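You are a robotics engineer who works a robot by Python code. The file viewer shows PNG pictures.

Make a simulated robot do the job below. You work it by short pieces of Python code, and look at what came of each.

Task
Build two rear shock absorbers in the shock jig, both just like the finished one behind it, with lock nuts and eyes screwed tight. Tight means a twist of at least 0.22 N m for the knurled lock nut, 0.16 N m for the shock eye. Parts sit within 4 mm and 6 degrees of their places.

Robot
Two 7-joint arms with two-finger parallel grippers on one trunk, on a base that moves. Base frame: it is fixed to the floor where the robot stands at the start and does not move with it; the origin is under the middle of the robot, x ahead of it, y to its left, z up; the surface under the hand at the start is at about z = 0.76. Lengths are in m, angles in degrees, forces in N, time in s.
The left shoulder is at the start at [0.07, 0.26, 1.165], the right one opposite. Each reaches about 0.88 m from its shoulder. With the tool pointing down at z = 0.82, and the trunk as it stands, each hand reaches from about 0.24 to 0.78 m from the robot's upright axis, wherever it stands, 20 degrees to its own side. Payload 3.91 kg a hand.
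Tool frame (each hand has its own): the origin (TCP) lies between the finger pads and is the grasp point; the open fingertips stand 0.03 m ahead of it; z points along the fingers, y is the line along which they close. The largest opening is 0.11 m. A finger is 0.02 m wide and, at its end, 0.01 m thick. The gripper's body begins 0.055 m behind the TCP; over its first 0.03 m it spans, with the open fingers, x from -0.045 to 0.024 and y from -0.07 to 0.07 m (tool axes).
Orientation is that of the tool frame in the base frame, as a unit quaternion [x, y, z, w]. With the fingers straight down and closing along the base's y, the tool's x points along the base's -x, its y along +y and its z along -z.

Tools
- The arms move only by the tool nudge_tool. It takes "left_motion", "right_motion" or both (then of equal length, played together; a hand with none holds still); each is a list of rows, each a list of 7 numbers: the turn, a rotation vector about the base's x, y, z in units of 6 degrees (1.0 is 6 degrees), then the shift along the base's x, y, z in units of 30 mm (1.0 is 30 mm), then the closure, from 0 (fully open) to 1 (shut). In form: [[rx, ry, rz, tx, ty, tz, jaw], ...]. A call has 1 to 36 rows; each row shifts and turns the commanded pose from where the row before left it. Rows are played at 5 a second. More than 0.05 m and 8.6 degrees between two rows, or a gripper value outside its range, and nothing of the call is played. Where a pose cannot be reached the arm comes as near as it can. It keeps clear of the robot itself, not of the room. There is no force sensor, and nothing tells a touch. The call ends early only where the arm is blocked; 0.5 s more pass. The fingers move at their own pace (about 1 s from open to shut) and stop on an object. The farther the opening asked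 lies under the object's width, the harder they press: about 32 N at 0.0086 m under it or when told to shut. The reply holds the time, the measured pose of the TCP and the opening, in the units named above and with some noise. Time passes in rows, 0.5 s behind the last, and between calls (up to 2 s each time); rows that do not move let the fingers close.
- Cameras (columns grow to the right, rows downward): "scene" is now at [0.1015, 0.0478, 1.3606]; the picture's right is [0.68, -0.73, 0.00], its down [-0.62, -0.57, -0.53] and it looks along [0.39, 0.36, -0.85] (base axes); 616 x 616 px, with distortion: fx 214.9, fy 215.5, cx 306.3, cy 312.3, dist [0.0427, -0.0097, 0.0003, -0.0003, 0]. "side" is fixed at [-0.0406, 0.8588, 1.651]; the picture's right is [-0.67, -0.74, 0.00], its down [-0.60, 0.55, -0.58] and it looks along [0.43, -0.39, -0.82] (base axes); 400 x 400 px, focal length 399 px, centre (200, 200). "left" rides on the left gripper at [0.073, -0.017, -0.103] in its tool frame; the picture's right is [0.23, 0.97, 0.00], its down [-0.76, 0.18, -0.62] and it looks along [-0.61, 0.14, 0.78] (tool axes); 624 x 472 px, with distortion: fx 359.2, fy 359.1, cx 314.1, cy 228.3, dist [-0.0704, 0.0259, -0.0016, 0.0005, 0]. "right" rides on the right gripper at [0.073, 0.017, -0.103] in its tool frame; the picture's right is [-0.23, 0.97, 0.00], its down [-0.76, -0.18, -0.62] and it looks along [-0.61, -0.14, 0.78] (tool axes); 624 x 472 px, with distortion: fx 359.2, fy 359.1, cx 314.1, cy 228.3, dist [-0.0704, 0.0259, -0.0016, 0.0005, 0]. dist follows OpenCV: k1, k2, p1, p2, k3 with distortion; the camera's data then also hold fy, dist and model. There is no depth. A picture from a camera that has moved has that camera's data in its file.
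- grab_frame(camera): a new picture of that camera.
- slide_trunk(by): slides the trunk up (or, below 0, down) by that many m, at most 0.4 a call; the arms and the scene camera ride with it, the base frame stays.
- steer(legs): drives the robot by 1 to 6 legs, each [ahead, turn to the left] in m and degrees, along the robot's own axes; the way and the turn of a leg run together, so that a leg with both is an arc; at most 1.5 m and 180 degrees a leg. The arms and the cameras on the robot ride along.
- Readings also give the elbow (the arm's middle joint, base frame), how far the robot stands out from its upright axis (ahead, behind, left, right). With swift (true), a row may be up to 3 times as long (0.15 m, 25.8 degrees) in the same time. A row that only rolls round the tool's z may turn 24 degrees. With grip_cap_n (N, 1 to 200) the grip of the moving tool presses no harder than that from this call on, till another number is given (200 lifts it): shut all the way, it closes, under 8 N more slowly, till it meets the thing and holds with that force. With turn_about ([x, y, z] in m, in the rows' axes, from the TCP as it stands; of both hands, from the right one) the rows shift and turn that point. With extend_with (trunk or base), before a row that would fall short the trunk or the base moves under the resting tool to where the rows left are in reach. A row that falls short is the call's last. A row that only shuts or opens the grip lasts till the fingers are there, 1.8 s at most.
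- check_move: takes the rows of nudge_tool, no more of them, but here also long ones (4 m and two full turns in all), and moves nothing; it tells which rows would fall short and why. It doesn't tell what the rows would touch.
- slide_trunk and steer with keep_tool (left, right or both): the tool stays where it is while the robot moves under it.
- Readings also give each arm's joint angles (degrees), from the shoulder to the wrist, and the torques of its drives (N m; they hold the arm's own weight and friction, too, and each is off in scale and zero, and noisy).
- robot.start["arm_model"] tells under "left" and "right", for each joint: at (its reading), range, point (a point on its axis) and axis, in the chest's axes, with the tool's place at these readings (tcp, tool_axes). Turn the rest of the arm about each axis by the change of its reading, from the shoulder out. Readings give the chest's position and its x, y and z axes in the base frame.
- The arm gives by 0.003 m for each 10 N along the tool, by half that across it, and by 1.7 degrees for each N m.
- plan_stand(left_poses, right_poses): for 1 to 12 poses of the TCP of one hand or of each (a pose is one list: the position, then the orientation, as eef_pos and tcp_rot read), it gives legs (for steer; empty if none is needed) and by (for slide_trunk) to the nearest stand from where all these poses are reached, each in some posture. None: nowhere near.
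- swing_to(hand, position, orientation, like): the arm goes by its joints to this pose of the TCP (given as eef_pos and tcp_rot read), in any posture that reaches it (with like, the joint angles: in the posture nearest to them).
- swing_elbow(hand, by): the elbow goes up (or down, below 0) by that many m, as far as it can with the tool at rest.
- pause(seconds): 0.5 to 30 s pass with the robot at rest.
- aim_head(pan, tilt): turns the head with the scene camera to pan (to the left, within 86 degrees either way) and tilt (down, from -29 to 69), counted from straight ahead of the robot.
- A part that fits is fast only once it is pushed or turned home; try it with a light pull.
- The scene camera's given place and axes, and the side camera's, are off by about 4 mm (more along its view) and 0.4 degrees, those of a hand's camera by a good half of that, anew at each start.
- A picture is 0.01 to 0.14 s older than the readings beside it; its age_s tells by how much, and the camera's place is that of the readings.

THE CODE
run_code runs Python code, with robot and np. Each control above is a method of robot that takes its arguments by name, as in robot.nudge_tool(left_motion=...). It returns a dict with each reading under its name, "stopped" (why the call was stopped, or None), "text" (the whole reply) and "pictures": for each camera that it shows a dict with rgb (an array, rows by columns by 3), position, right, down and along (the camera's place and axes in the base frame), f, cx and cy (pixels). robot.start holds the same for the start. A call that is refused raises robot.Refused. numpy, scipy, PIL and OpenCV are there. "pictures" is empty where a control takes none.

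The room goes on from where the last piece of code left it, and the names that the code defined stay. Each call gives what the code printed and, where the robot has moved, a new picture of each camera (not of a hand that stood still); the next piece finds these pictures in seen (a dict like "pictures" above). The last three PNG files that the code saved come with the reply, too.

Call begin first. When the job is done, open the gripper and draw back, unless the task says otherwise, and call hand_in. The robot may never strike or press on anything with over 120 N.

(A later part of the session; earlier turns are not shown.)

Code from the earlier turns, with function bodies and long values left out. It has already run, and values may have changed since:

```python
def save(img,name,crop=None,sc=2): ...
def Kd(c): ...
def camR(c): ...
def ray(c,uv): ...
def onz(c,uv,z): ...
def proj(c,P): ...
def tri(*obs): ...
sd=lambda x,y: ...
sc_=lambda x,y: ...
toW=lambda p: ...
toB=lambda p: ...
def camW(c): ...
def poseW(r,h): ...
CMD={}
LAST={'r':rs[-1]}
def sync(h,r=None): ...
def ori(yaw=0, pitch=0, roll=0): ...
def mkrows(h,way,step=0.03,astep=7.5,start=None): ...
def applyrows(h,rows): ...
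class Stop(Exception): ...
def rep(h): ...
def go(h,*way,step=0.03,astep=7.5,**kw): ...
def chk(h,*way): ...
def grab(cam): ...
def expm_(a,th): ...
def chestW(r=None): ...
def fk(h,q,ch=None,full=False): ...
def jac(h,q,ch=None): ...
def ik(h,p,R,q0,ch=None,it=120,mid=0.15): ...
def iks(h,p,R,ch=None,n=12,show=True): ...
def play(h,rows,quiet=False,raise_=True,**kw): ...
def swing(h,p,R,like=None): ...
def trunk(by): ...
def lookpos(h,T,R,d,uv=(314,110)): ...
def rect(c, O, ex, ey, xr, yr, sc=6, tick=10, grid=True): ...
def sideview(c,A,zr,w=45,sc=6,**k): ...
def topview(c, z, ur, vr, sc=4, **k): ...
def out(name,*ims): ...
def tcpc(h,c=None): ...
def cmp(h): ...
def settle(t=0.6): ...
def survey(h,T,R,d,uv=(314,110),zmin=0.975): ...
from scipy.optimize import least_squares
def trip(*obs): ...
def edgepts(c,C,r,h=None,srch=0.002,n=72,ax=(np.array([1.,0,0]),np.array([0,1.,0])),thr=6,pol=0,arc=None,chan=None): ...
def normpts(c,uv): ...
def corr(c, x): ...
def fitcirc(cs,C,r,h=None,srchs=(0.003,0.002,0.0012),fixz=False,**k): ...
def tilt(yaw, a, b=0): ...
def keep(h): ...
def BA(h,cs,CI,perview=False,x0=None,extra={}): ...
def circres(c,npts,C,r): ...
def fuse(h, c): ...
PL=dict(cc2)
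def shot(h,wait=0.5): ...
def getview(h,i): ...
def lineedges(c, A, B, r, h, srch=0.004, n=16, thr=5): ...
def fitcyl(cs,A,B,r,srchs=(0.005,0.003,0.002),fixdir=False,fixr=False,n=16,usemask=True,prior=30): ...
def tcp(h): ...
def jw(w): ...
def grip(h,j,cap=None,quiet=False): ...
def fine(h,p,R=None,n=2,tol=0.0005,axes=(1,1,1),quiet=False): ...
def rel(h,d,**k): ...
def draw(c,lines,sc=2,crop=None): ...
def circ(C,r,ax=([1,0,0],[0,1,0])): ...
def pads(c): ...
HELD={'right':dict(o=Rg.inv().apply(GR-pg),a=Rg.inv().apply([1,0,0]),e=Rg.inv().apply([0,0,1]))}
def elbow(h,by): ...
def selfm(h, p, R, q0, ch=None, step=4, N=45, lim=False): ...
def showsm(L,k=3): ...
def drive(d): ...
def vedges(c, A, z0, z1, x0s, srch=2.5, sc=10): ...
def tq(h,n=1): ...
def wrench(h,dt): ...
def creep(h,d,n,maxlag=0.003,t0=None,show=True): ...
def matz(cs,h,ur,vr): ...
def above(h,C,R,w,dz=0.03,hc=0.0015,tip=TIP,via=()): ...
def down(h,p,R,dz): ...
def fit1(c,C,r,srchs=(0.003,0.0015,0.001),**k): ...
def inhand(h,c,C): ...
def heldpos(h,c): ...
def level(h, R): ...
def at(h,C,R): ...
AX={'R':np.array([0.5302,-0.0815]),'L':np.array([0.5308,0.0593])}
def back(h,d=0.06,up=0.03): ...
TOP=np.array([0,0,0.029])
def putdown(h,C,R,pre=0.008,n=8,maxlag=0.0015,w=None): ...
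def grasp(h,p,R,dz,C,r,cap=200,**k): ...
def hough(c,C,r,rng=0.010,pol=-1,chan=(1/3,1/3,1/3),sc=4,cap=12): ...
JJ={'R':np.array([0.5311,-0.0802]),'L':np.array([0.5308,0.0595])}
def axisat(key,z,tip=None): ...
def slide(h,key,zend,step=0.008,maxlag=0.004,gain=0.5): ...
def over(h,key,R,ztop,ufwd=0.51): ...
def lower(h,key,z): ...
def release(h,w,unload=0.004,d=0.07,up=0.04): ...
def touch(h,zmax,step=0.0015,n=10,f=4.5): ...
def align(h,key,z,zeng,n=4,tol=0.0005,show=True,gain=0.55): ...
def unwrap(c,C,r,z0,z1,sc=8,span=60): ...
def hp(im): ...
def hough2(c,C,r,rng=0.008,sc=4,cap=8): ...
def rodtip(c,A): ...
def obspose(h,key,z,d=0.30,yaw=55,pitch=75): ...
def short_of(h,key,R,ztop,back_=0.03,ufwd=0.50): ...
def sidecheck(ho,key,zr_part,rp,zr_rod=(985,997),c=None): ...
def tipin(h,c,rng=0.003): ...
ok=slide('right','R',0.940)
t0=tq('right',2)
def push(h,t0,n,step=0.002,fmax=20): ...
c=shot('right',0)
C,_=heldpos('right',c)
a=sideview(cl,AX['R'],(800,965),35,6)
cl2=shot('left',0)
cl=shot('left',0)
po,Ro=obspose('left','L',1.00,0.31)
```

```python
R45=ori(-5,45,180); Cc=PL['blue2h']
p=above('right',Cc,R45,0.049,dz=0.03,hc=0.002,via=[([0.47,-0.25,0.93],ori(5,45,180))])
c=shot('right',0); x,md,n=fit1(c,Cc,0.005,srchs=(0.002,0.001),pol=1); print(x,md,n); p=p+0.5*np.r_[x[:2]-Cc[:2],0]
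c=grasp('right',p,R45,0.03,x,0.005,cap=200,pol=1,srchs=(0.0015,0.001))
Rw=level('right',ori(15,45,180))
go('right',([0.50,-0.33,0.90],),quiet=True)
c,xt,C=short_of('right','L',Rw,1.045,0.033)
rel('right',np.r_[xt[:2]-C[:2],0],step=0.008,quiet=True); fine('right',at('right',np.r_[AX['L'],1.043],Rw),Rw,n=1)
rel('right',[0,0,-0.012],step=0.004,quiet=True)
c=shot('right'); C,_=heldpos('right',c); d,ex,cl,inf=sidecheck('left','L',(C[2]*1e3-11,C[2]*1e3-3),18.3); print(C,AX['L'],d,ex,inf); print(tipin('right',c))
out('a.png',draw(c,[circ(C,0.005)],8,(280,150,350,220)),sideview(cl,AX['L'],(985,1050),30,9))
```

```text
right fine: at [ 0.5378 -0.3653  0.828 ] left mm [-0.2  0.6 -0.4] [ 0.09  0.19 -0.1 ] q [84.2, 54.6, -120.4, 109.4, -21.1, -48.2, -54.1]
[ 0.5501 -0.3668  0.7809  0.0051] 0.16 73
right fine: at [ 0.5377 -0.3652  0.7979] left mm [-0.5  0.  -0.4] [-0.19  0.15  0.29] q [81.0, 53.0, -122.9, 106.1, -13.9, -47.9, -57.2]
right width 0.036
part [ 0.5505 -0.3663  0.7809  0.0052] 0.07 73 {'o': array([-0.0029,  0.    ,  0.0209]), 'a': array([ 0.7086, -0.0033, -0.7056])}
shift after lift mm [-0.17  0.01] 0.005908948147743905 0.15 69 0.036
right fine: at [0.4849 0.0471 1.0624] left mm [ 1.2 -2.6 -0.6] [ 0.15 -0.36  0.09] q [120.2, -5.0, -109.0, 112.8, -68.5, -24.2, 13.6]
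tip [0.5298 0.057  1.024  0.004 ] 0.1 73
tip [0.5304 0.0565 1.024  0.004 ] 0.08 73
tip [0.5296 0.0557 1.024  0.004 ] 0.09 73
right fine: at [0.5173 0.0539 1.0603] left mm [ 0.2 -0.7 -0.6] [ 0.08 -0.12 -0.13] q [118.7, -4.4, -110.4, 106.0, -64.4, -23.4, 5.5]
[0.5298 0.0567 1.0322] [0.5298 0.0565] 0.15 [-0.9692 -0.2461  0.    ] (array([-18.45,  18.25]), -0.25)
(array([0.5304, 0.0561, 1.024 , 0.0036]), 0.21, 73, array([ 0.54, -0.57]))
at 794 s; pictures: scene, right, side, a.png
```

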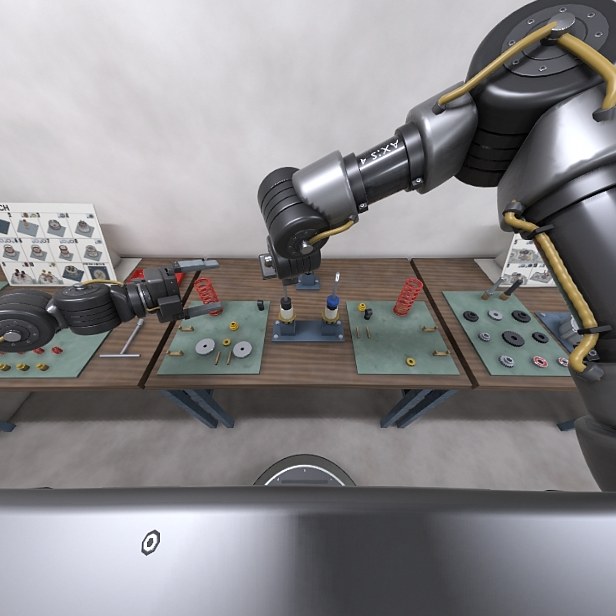

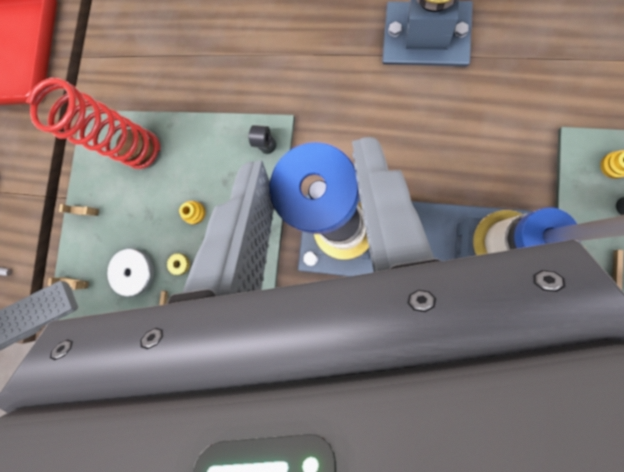

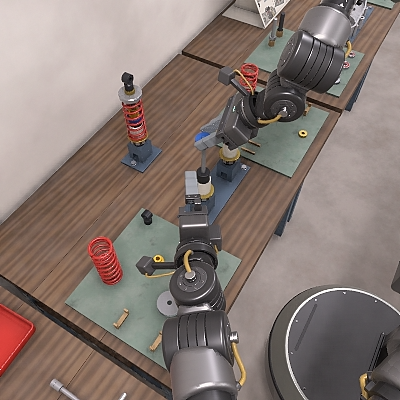

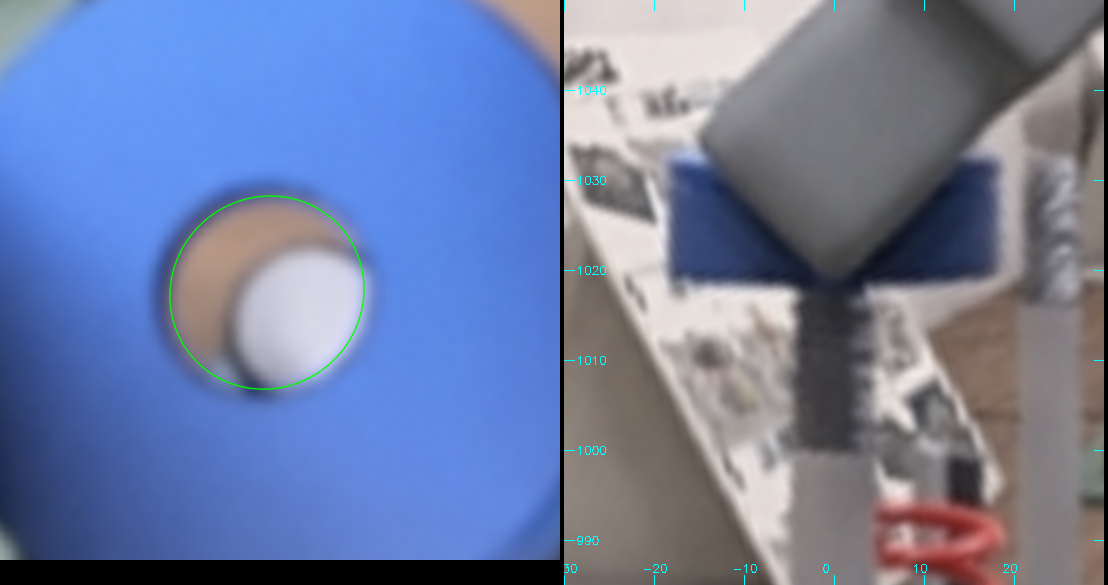

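```python
rel('right',[0.0001,-0.0007,-0.002],quiet=True); c=shot('right'); r_=tipin('right',c); print(r_,heldpos('right',c)[0])
if np.abs(r_[3]).max()>0.5: rel('right',np.r_[r_[3]*0.6e-3,-0.0005],quiet=True); c=shot('right'); print(tipin('right',c))
ok=creep('right',[0,0,-0.002],7,maxlag=0.0035)
if ok: ok=slide('right','L',0.938)
if ok:
    t0=tq('right',2); push('right',t0,12,fmax=9)
c=shot('right',0); C,_=heldpos('right',c)
out('a.png',draw(c,[circ(C,0.018)],4,(230,60,400,260)),sideview(shot('left',0),AX['L'],(880,965),30,9))
```

```text
(array([0.5302, 0.0556, 1.024 , 0.0038]), 0.16, 73, array([ 0.09, -0.29])) [0.5301 0.0559 1.0304]
0 p [0.5171 0.0524 1.0443] lag [0.9 0.2 0.9] F [0.9 0.9 0.6] w 0.036
1 p [0.5178 0.0523 1.0433] lag [ 0.1  0.3 -0.1] F [-1.5  1.3  1.8] w 0.036
2 p [0.5171 0.0533 1.0402] lag [ 0.9 -0.7  1. ] F [1.8 1.6 0.4] w 0.036
3 p [0.5176 0.0522 1.0376] lag [0.3 0.4 1.7] F [ 0.1  2.6 -0.2] w 0.036
4 p [0.5176 0.0527 1.0368] lag [ 0.3 -0.1  0.4] F [-0.5  1.9  1.7] w 0.036
5 p [0.5174 0.0529 1.0347] lag [ 0.5 -0.3  0.5] F [-2.2 -0.7  1.6] w 0.036
6 p [0.517  0.0521 1.0334] lag [ 0.9  0.6 -0.1] F [0.1 0.7 1.1] w 0.036
slid to [0.5308 0.0579 0.9374] F [ 4.4  2.9 -1.3]
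part [0.5324 0.0574 0.937 ] lag -2.7 F [-1.4  2.4  0.2] 0.036
part [0.5318 0.0578 0.9354] lag -3.1 F [-0.7 -3.6  0.9] 0.036
part [0.5326 0.0579 0.9335] lag -3.2 F [ 0.9  2.2 -0.2] 0.036
part [0.5315 0.0571 0.9317] lag -3.4 F [ 0.6 -1.9 -2.3] 0.036
part [0.5313 0.0568 0.9268] lag -0.6 F [ 1.1 -2.3  0.1] 0.036
part [0.5315 0.0577 0.9254] lag -1.1 F [-1.3 -1.8  0.6] 0.036
part [0.5317 0.0576 0.9247] lag -2.4 F [-0.7  0.1  3.8] 0.036
part [0.5309 0.0577 0.9247] lag -4.4 F [ 0.2 -0.4  6.8] 0.036
part [0.5307 0.0578 0.9244] lag -6.0 F [-0.7  1.  10.3] 0.036
at 810 s; pictures: scene, right, side, a.png
```

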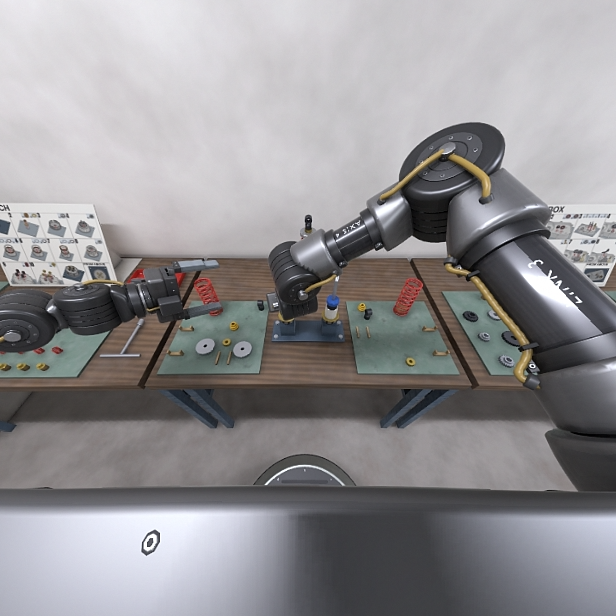

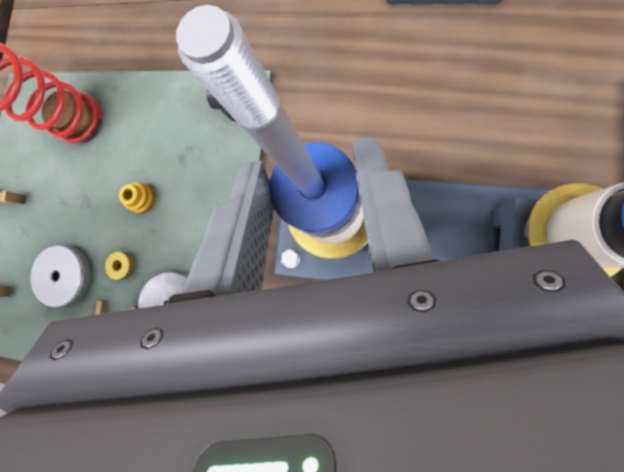

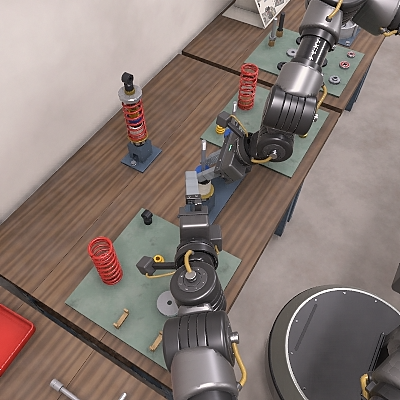

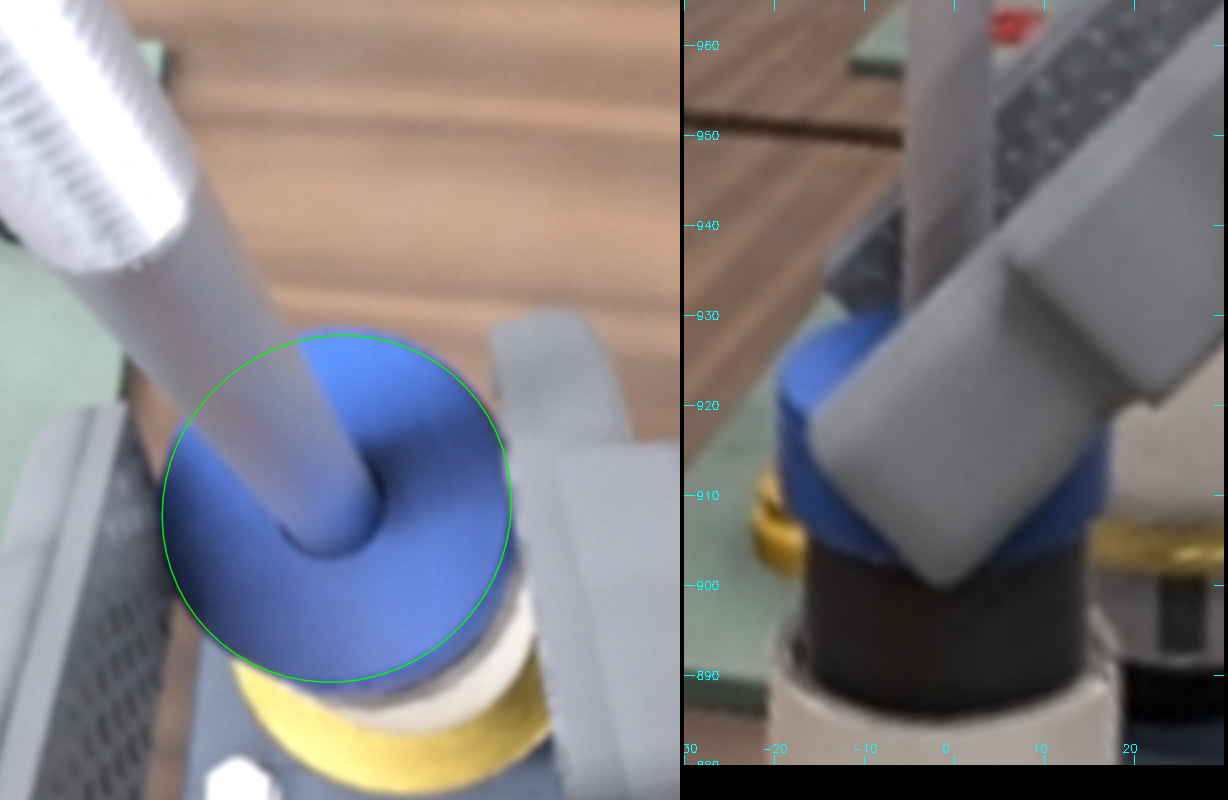

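```python
release('right',0.054,0.004,0.085,0.03)
go('right',([0.44,-0.12,0.97],),([0.50,-0.22,0.96],ori(10,15,184)),step=0.02,astep=5,quiet=True)
Rt=ori(194.5); Cc=PL['bumpR']
p=above('right',Cc,Rt,0.042,dz=0.03,hc=0.002,tip=TOP,via=[([0.60,-0.215,0.92],Rt)])
c=shot('right',0); x,md,n=fit1(c,Cc,0.005,srchs=(0.002,0.001),pol=1); print(x,md,n,Cc)
out('a.png',draw(c,[circ(x,0.005),circ(x[:3]-[0,0,0.0225],0.0137)]+pads(c),4,(220,40,420,260)))
```

```text
right fine: at [ 0.6293 -0.2143  0.8285] left mm [0.3 0.5 0.5] [-0.03  0.32  0.  ] q [91.2, 7.2, -128.5, 47.0, -60.5, 25.8, -58.5]
[ 0.6299 -0.2143  0.7903  0.0051] 0.04 73 [ 0.6296 -0.2139  0.7903  0.005 ]
at 823 s; pictures: scene, right, side, a.png
```

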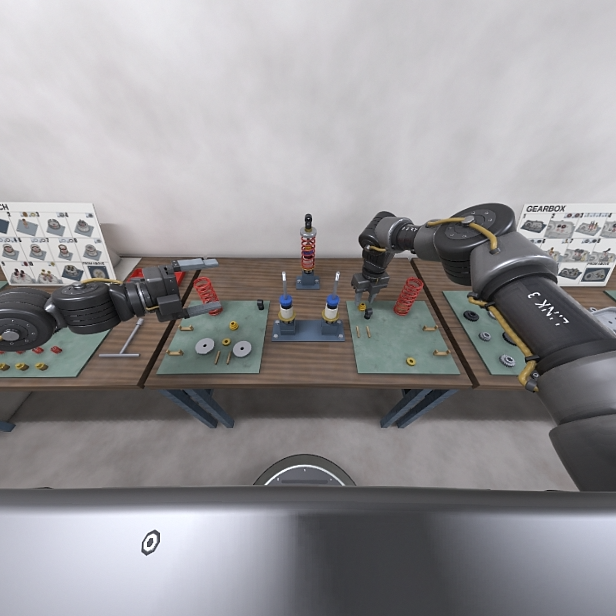

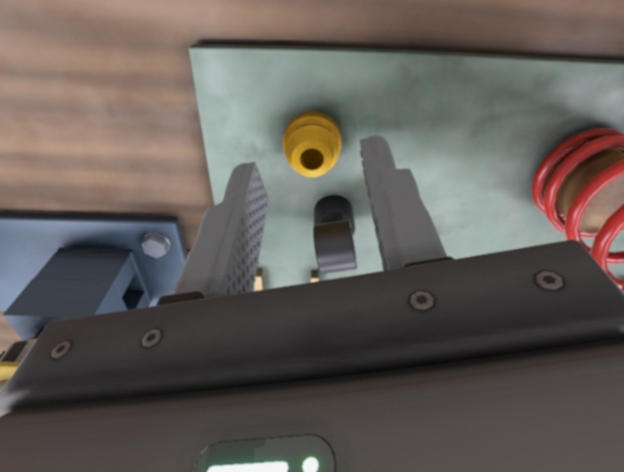

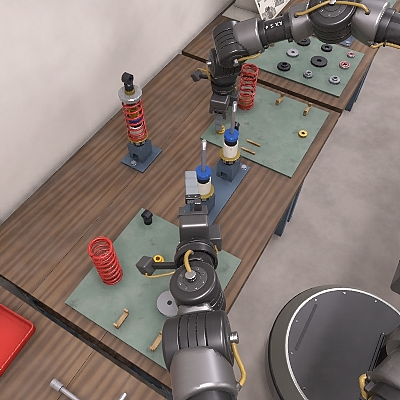

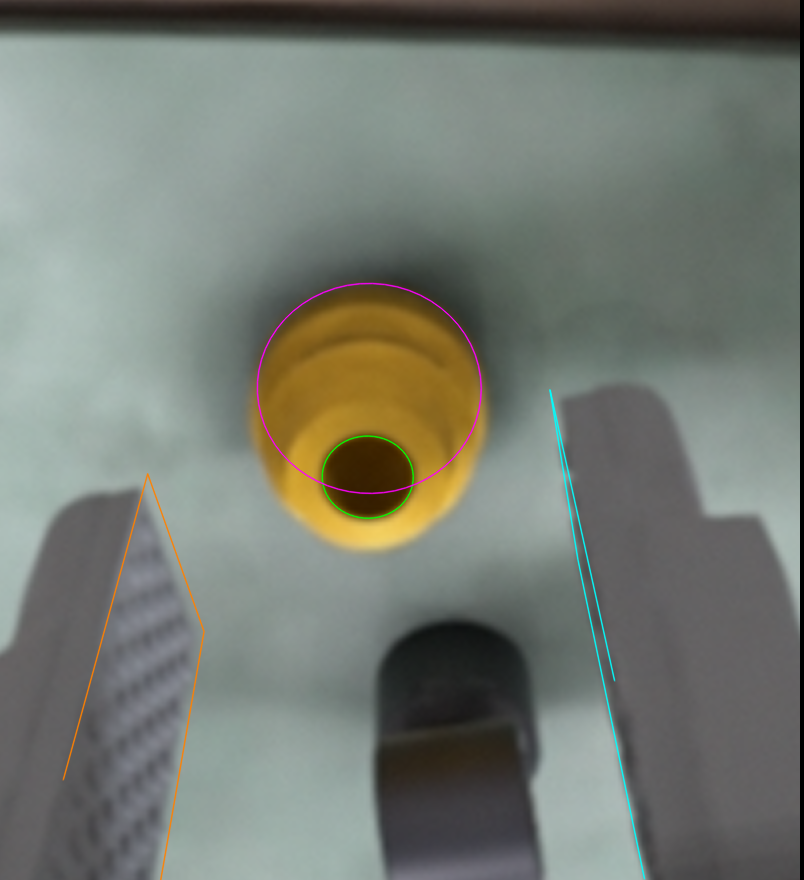

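```python
c=grasp('right',p,Rt,0.03,x,0.005,cap=20,pol=1,srchs=(0.0015,0.001))
Rw=level('right',Rt)
rel('right',[-0.01,0,0.08],quiet=True)
zz=at('right',np.r_[AX['R'],1.024+0.0225+0.028],Rw)
go('right',([0.55,-0.2,zz[2]+0.01],Rw),(zz+[0,0,0.01],),(zz,),step=0.025,quiet=True); fine('right',zz,Rw,n=1)
po,Ro=obspose('left','R',1.00,0.31); go('left',(po,Ro),step=0.02,astep=4)
c=shot('right'); C,_=heldpos('right',c); xt=rodtip(c,AX['R']); print(xt,C); cl=shot('left',0)
out('a.png',draw(c,[circ(C,0.005),circ(xt[0],xt[0][3])],4,(230,30,400,230)),sideview(c,AX['R'],(930,1080),30,5),sideview(cl,AX['R'],(985,1085),30,8))
```

```text
right fine: at [ 0.6293 -0.215   0.7998] left mm [ 0.2  1.1 -0.8] [ 0.05 -0.42 -0.14] q [87.4, 5.2, -130.6, 41.6, -58.5, 27.5, -59.7]
right width 0.0271
part [ 0.629  -0.2136  0.7903  0.0052] 0.06 73 {'o': array([ 0.0007, -0.0002,  0.0082]), 'a': array([-0.0081, -0.0012, -1.    ])}
shift after lift mm [-0.01  0.  ] 0.005202509982509917 0.07 73 0.0271
right fine: at [ 0.5311 -0.0857  1.0834] left mm [-0.  -0.5 -0.7] [ 0.19  0.26 -0.04] q [122.6, 4.3, -119.5, 80.3, -69.7, 36.5, -30.9]
left p [0.454  0.0879 1.0424] err mm [ 1.5 -0.4  1.1] rot err [-0.  -0.2 -0.5] w 0.1096 q [76.4, 51.8, -93.7, 133.5, -3.9, -28.9, -10.4]
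(array([ 0.5287, -0.0917,  1.024 ,  0.0039]), 0.07, 44) [ 0.5319 -0.0855  1.0758]
at 841 s; pictures: scene, right, left, side, a.png
```

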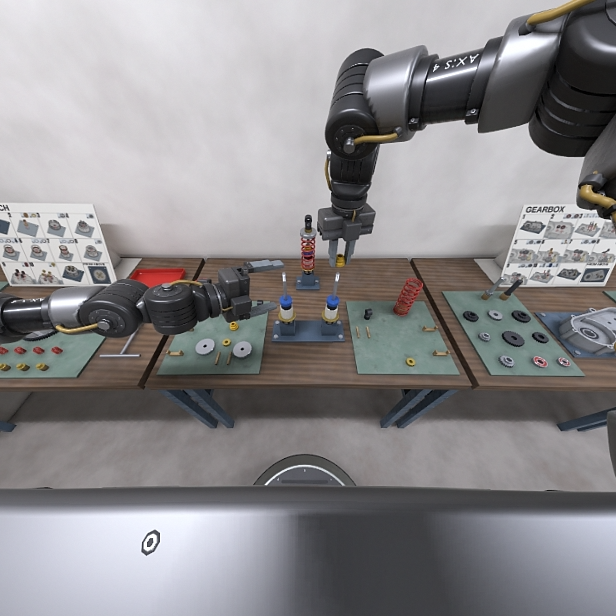

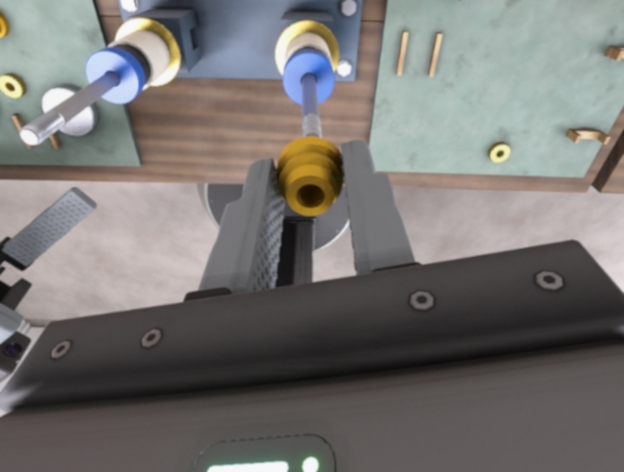

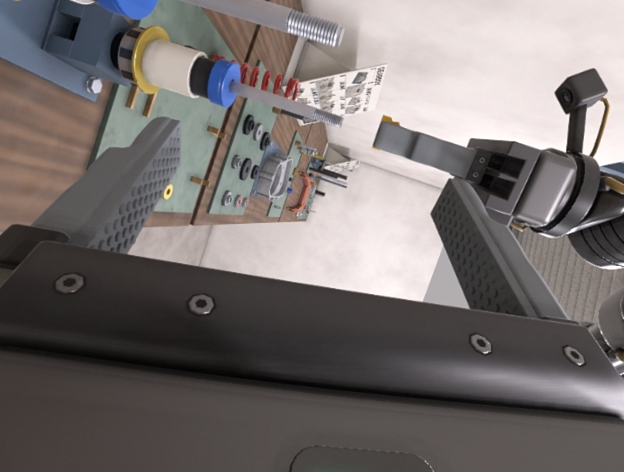

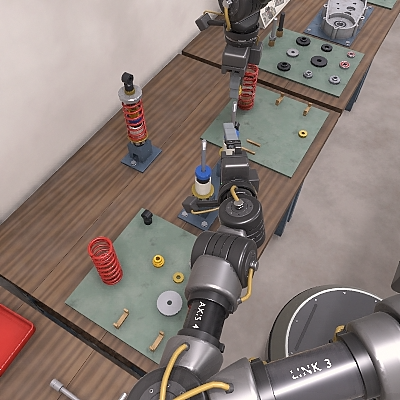

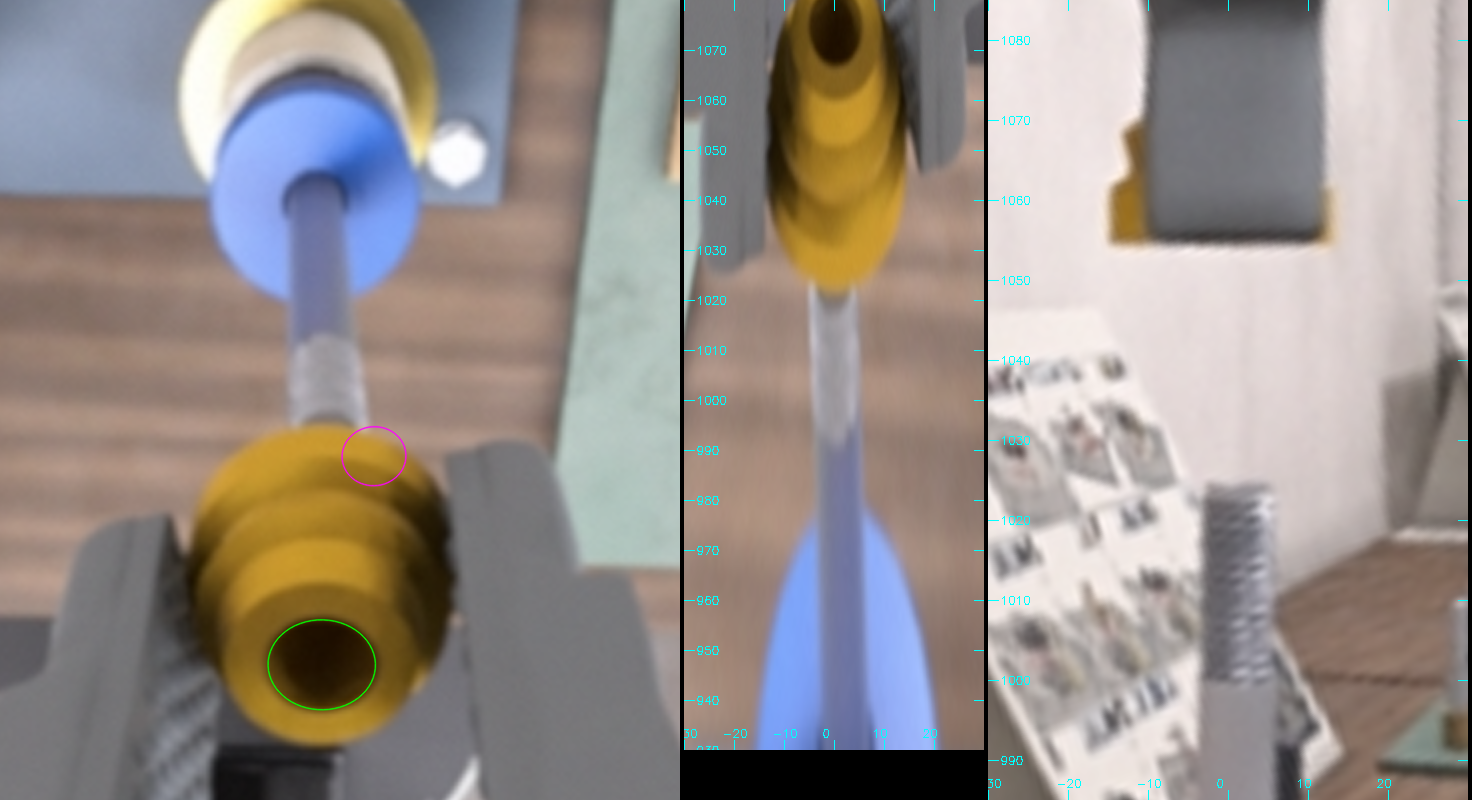

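```python
def rodline(c,key,z0,z1,band=8,zq=1024):
    Z=[];M=[]; ex=vedges(c,AX[key],z0,z0+band,(0,))[2]
    for z in np.arange(z0,z1-band+0.1,band):
        m0=float((axisat(key,(z+band/2)/1e3)-AX[key])@ex[:2])*1e3
        if len(M)>1: m0+=np.median(np.array(M)-np.array([float((axisat(key,zz/1e3)-AX[key])@ex[:2])*1e3 for zz in Z]))
        e,m,_=vedges(c,AX[key],z,z+band,(m0-4.8,m0+4.8),3.5 if len(M)<2 else 2)
        if 8.4<e[1]-e[0]<10.8: Z.append(z+band/2); M.append(m)
    Z=np.array(Z);M=np.array(M); mj=float((JJ[key]-AX[key])@ex[:2])*1e3
    o=least_squares(lambda x:np.r_[x[0]+x[1]*(Z-zq)-M,(x[0]+x[1]*(813-zq)-mj)*0.25],[M[-1],0],loss='soft_l1',f_scale=0.2)
    return o.x[0],ex,len(Z),float(np.std(o.fun[:-1]))
def err2(h,ho,key,height,rp,zpart,zown=(935,995),hide=0.034):
    c=shot(h); co=shot(ho,0); C,ax=heldpos(h,c); B=C-ax*height
    m1,e1,n1,s1=rodline(c,key,zown[0],min(zown[1],(B[2]-hide)*1e3)); d1=m1-float((B[:2]-AX[key])@e1[:2])*1e3
    er,mr,e2=vedges(co,AX[key],1008,1021,(-4.8,4.8),4); mb=float((B[:2]-AX[key])@e2[:2])*1e3
    ep,mp,_=vedges(co,AX[key],B[2]*1e3+zpart[0],B[2]*1e3+zpart[1],(mb-rp,mb+rp),1.8); d2=mr-mp
    d=np.linalg.solve(np.array([e1[:2],e2[:2]]),[d1,d2])
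    print('bottom',B,'own',round(d1,2),n1,round(s1,2),'obs',round(d2,2),er,ep,'-> e mm',np.round(d,2))
    return d*1e-3,B,c,co
def align2(h,ho,key,z,height,rp,zpart,n=4,tol=0.00045,**k):
    for i in range(n+1):
        d,B,c,co=err2(h,ho,key,height,rp,zpart,**k)
        if np.abs(d).max()<tol or i==n: break
        if np.abs(d).max()>0.006: print('odd'); break
        rel(h,np.r_[d*0.6,min((z-B[2])*0.4,0.0003)],quiet=True)
    AX[key]=B[:2]+d; return d,B,c,co
rel('right',[-0.0012,0,-0.024],step=0.008,quiet=True)
d,B,c,co=align2('right','left','R',1.027,0.0225,13.8,(2,6))
out('a.png',sideview(c,AX['R'],(930,1060),30,5),sideview(co,AX['R'],(985,1065),30,8))
```

```text
bottom [ 0.5323 -0.0848  1.0307] own -0.61 6 0.21 obs 1.71 [-3.1  4.1] [-14.86  12.44] -> e mm [-1.6  -0.66]
bottom [ 0.5306 -0.0865  1.0281] own 0.42 6 0.08 obs 1.16 [-2.9  6.3] [-13.16  14.24] -> e mm [-1.3   0.41]
bottom [ 0.5315 -0.0859  1.027 ] own 0.35 7 0.03 obs 1.28 [-2.9  6.4] [-13.13  14.07] -> e mm [-1.41  0.34]
bottom [ 0.5306 -0.0858  1.026 ] own 0.46 6 0.06 obs 0.54 [-2.9  6.2] [-12.59  14.81] -> e mm [-0.68  0.45]
bottom [ 0.5302 -0.0849  1.0279] own 0.25 6 0.09 obs 0.51 [-2.9  6.3] [-13.31  15.69] -> e mm [-0.59  0.24]
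at 846 s; pictures: scene, right, side, a.png
```

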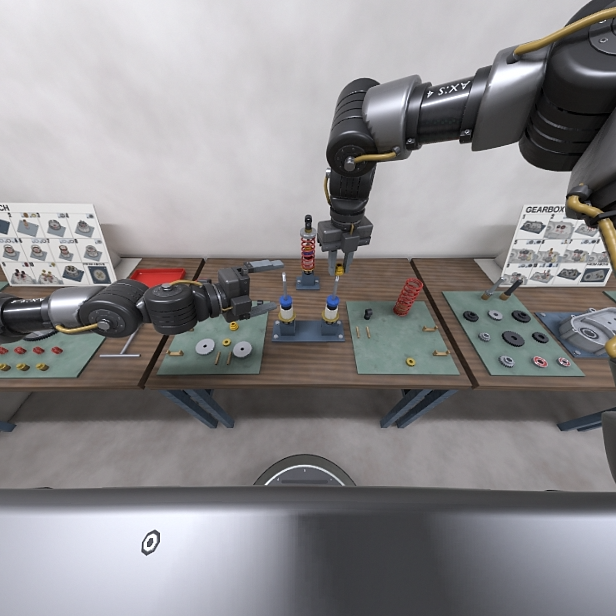

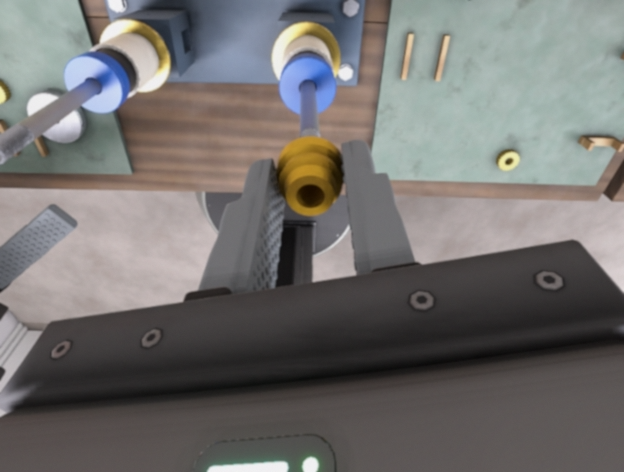

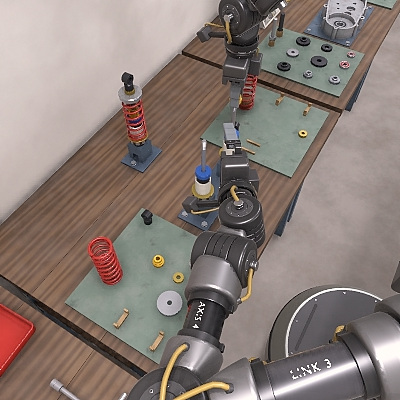

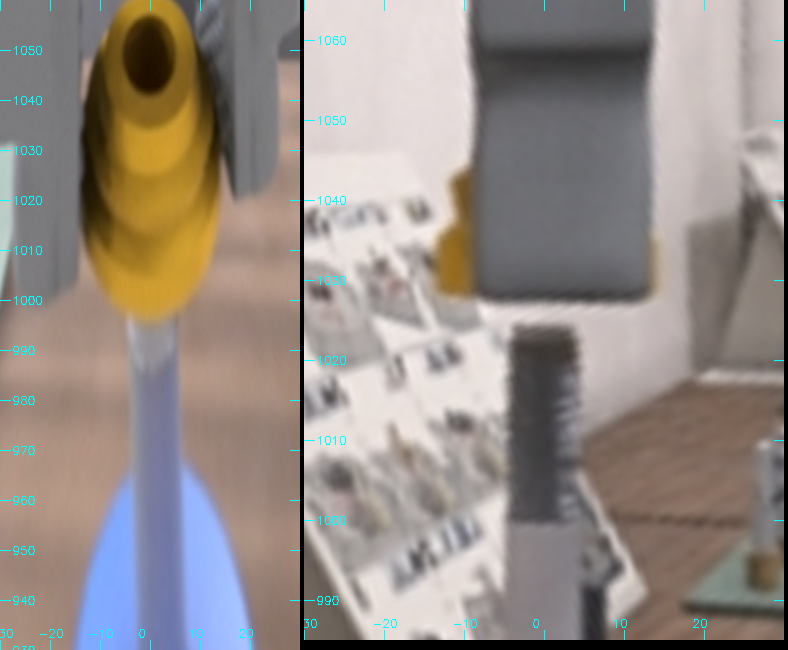

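```python
t0=tq('right',2); push('right',t0,12,step=0.002,fmax=7)
out('a.png',sideview(shot('left',0),AX['R'],(975,1065),30,8))
```

```text
part [ 0.5302 -0.0855  1.0471] lag -1.1 F [-0.2  0.4  0. ] 0.0271
part [ 0.5278 -0.0852  1.0456] lag -1.6 F [ 1.7  1.8 -0.1] 0.0271
part [ 0.5275 -0.0841  1.0454] lag -3.4 F [3.1 0.  3.7] 0.0271
part [ 0.5279 -0.0845  1.0451] lag -5.1 F [3.8 1.9 7.7] 0.0271
at 849 s; pictures: scene, right, side, a.png
```

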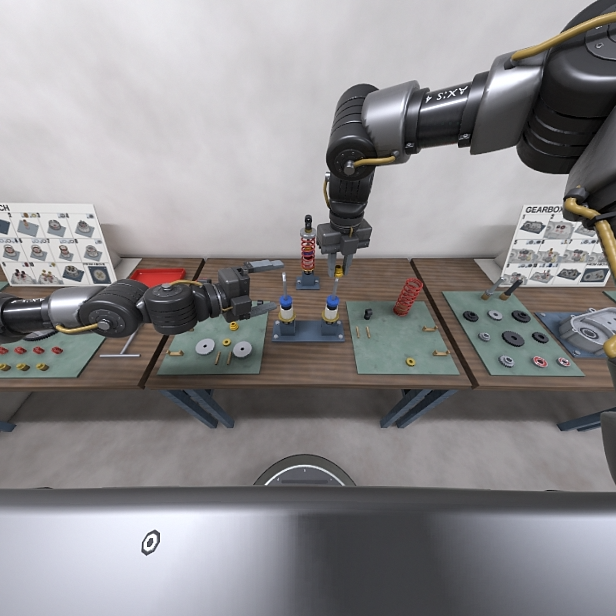

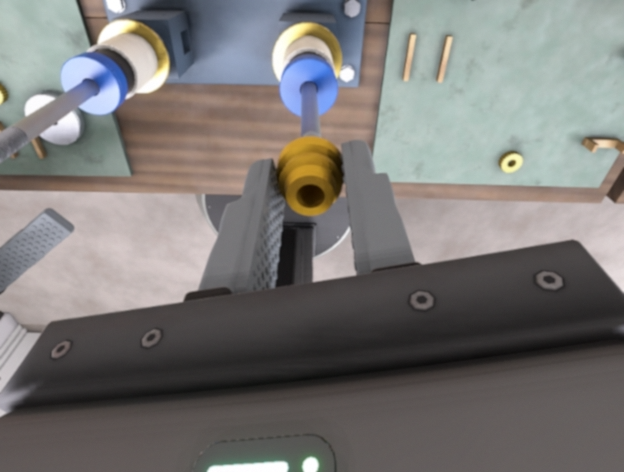

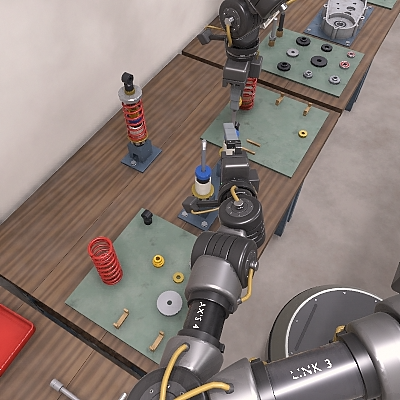

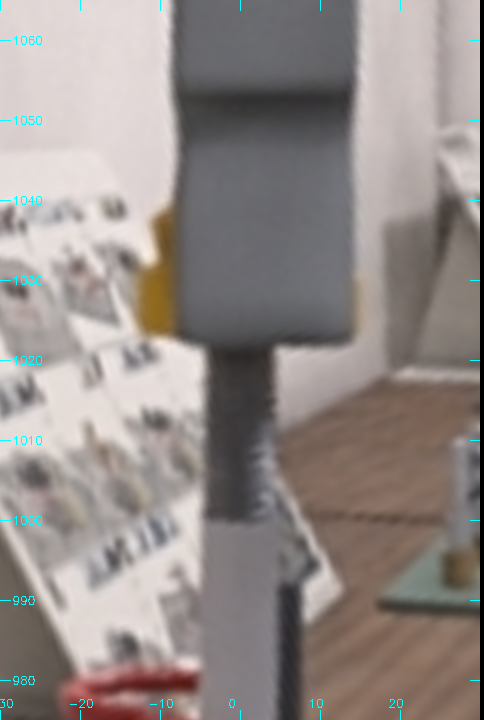

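```python
rel('right',[0,0,0.004],quiet=True); rel('right',[0.0013,0,0],quiet=True)
d,B,c,co=err2('right','left','R',0.0225,13.8,(2,6))
if abs(d[0])>0.0006: rel('right',np.r_[d*0.7,0],quiet=True); d,B,c,co=err2('right','left','R',0.0225,13.8,(2,6))
push('right',t0,8,step=0.0015,fmax=7)
out('a.png',sideview(shot('left',0),AX['R'],(975,1065),30,8))
```

```text
bottom [ 0.5292 -0.0857  1.0231] own 0.04 6 0.14 obs -0.65 [-4.7  3.9] [-13.8  14.3] -> e mm [0.66 0.04]
bottom [ 0.5302 -0.0851  1.0236] own 0.11 5 0.08 obs 0.16 [-4.7  4. ] [-14.16  13.14] -> e mm [-0.19  0.11]
part [ 0.5303 -0.0851  1.0461] lag -3.6 F [-1.3 -1.   0.5] 0.0271
part [ 0.531  -0.086   1.0436] lag -2.5 F [3.5 2.1 0.7] 0.0271
part [ 0.5305 -0.0866  1.0411] lag -1.6 F [-3.9 -1.4  0.9] 0.0271
part [ 0.5303 -0.0866  1.04  ] lag -2.0 F [1.8 1.6 1.1] 0.0271
part [ 0.531  -0.0854  1.0388] lag -2.3 F [-0.7  0.3 -0.3] 0.0271
part [ 0.5309 -0.0858  1.0371] lag -2.1 F [-2.9 -2.5  0.6] 0.0271
part [ 0.5321 -0.0855  1.0351] lag -1.6 F [-0.7 -1.5 -0.2] 0.0271
part [ 0.5313 -0.0848  1.0341] lag -2.1 F [ 2.4  0.2 -0.3] 0.0271
at 856 s; pictures: scene, right, side, a.png
```

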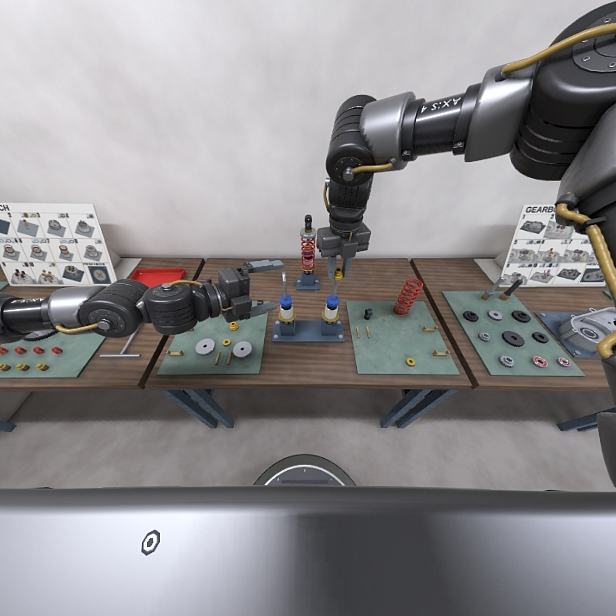

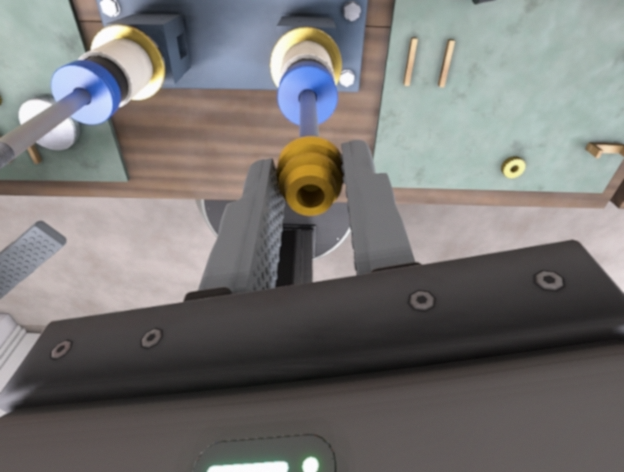

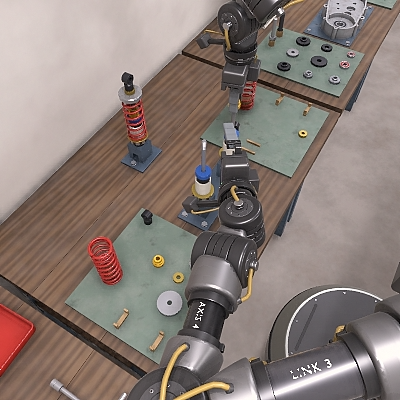

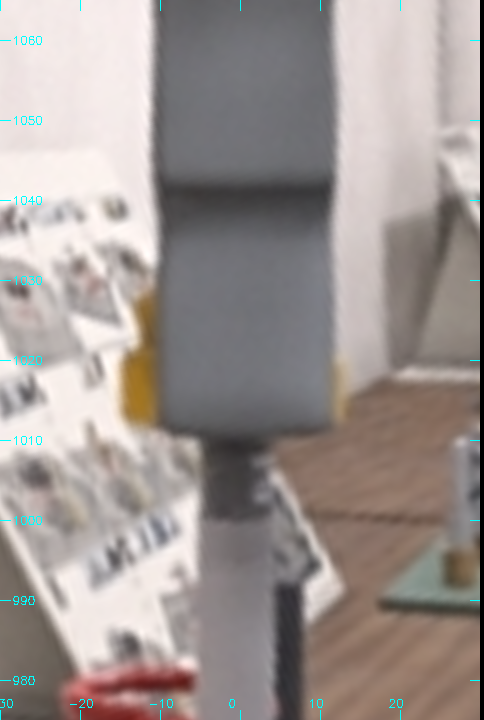

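```python
ok=slide('right','R',0.967,step=0.007); print(tcp('right')[0])
grip('right',jw(0.045)); cl=shot('left'); a=sideview(cl,AX['R'],(890,1045),30,6)
rel('right',[0,0,0.10],step=0.015,quiet=True)
cl=shot('left'); out('a.png',a,sideview(cl,AX['R'],(890,1045),30,6))
```

```text
slid to [ 0.529  -0.0844  0.9663] F [ 1.6 -0.3  0. ]
[ 0.5284 -0.0847  0.9744]
right width 0.0451
at 865 s; pictures: scene, right, side, a.png
```

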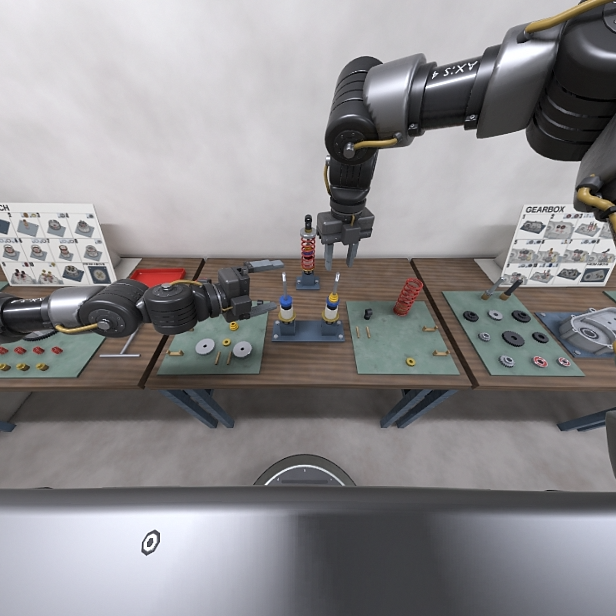

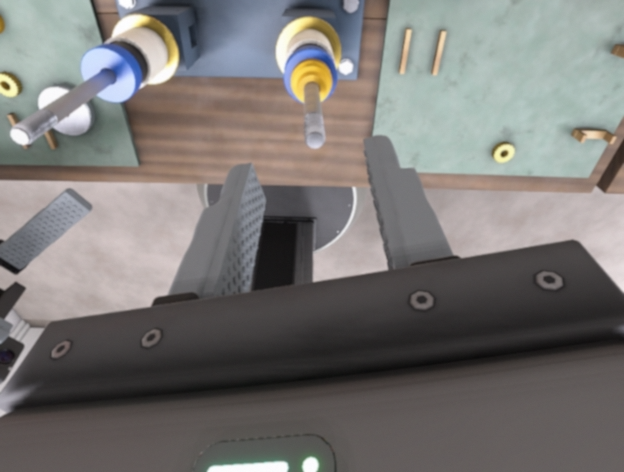

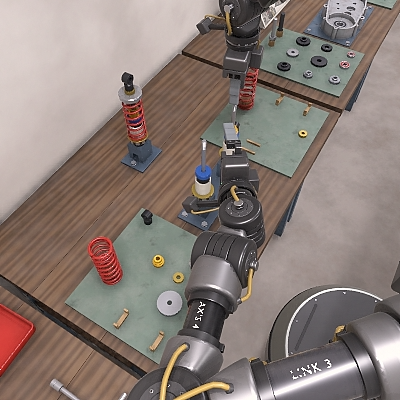

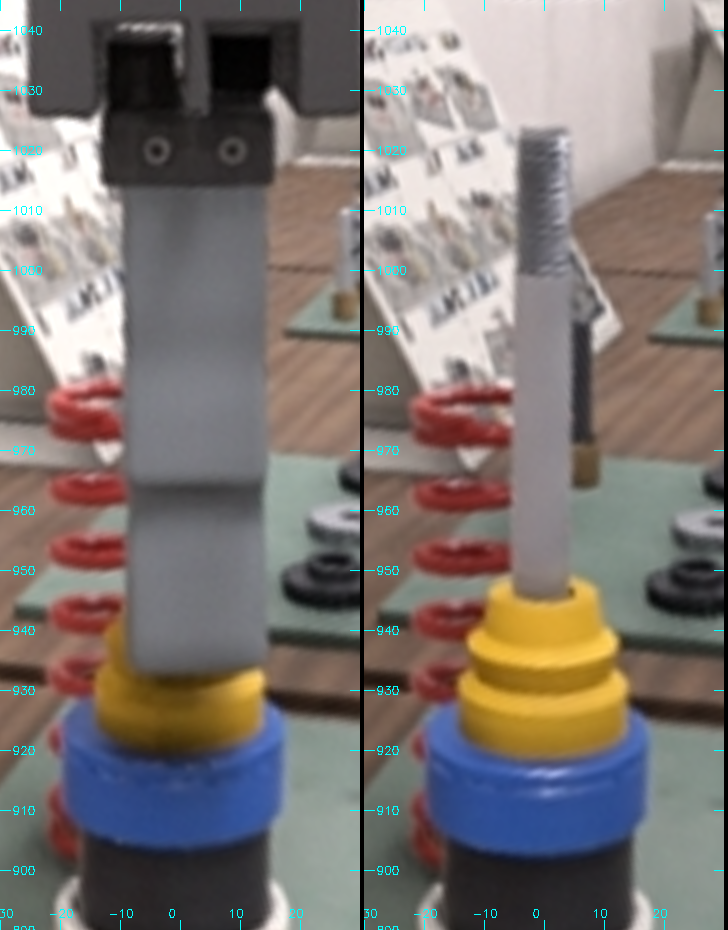

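```python
SP={'R':np.array([0.617,-0.356]),'L':np.array([0.617,0.335])}
Rv=ori(-10,65,180); p=lookpos('right',np.r_[SP['R'],0.87],Rv,0.24,(314,100)); print(p)
go('right',([0.50,-0.25,1.07],ori(0,20,185),0),(p+[0,0,0.03],Rv),(p,),step=0.02,astep=4); s1=shot('right')
go('right',([0.55,-0.30,1.02],ori(0,20,220)),([0.60,-0.31,1.0],ori(265)),step=0.02,astep=5); s2=shot('right')
go('right',([0.61,-0.345,1.0],ori(200)),step=0.02,astep=5); s3=shot('right')
print([c['position'] for c in(s1,s2,s3)])
out('a.png',*[sideview(c,SP['R'],(730,960),40,4.5) for c in(s1,s2,s3)])
out('b.png',*[topview(c,0.912,(580,655),(-395,-320),6) for c in(s1,s2,s3)])
```

```text
[ 0.5072 -0.3373  0.9248]
right p [ 0.5068 -0.3345  0.9275] err mm [-0.4  2.8  2.7] rot err [-0.1  0.1 -0.3] w 0.1095 q [101.3, 25.0, -146.7, 126.1, -81.9, -80.6, 44.6]
STOPPED None [('right hand out of reach, approached as far as the arm can', 'row 1 (row 1: joint 3, 5 at its end (1 is at the shoulder); short by 0.008 m and 4.0 degrees)')]
right p [ 0.5064 -0.3351  0.9271] err mm [-93.6 -25.1 -72.9] rot err [ 43.8 -57.5 -83.8] w 0.1095 q [101.3, 25.0, -146.7, 126.1, -81.9, -80.5, 44.6]
Traceback (most recent call last):
  File "code107", line 5, in <module>
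    go('right',([0.55,-0.30,1.02],ori(0,20,220)),([0.60,-0.31,1.0],ori(265)),step=0.02,astep=5); s2=shot('right')
    ~~^^^^^^^^^^^^^^^^^^^^^^^^^^^^^^^^^^^^^^^^^^^^^^^^^^^^^^^^^^^^^^^^^^^^^^^^^^^^^^^^^^^^^^^^^
  File "code7", line 40, in go
    rows,p,R,j=mkrows(h,way,step,astep); return play(h,rows,**kw)
                                                ~~~~^^^^^^^^^^^^^
  File "code9", line 10, in play
    if raise_: raise Stop(r['stopped'])
               ^^^^^^^^^^^^^^^^^^^^^^^^
Stop: None
at 872 s; pictures: scene, right, side
```

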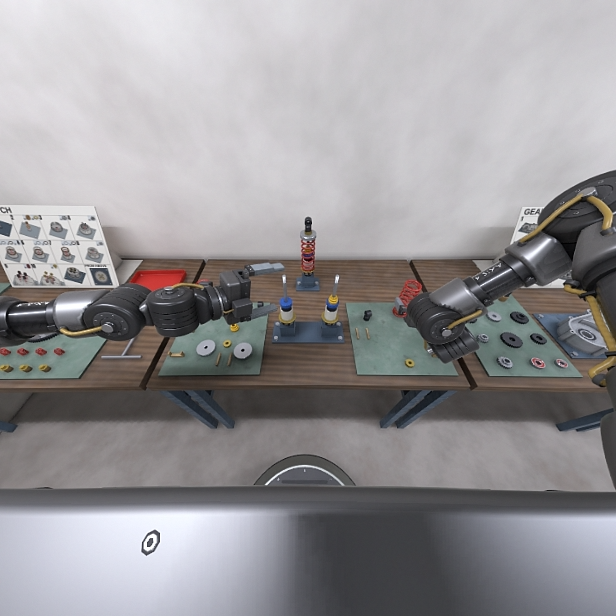

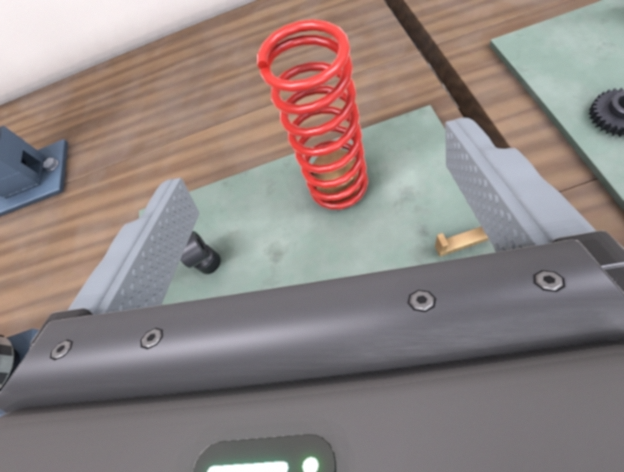

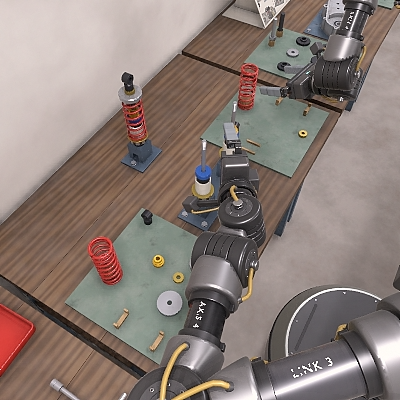

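```python
p0=CMD['right'][0]
for way in ([(p0+[0,0,0.03],ori(-10,60,180)),([0.50,-0.25,1.07],ori(0,20,185))],[(p0+[0.01,0,0.02],ori(0,55,180)),([0.53,-0.31,1.02],ori(5,20,185))],[(p0+[0.0,0,0.03],ori(5,60,180)),([0.53,-0.31,1.02],ori(10,20,185))]):
    rows,_,_,_=mkrows('right',way,0.015,3); print(len(rows),robot.check_move(right_motion=[[float(x) for x in w] for w in rows[:36]])['text'])
```

```text
17 right hand would fall short: row 1 (row 1: joint 3 at its end (1 is at the shoulder); short by 0.008 m and 2.0 degrees; another posture of the arm reaches the last pose; with extend_with the robot looks for a place from which the rows are in reach)
18 right hand would fall short: row 1, 2, 3, 4, 5, 6, 7, 8, 9, 10, 11, 12, 13, 14, 15, 16, 17, 18 (row 1: joint 3, 5 at its end (1 is at the shoulder); short by 0.005 m and 3.0 degrees; another posture of the arm reaches the last pose; with extend_with the robot looks for a place from which the rows are in reach)
20 right hand would fall short: row 1, 2, 3, 4, 5, 6, 7, 8, 9, 10, 11, 12, 13, 14, 15, 16, 17, 18, 19, 20 (row 1: joint 3, 5 at its end (1 is at the shoulder); short by 0.005 m and 2.0 degrees; another posture of the arm reaches the last pose; with extend_with the robot looks for a place from which the rows are in reach)
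at 872 s; pictures: scene, side
```

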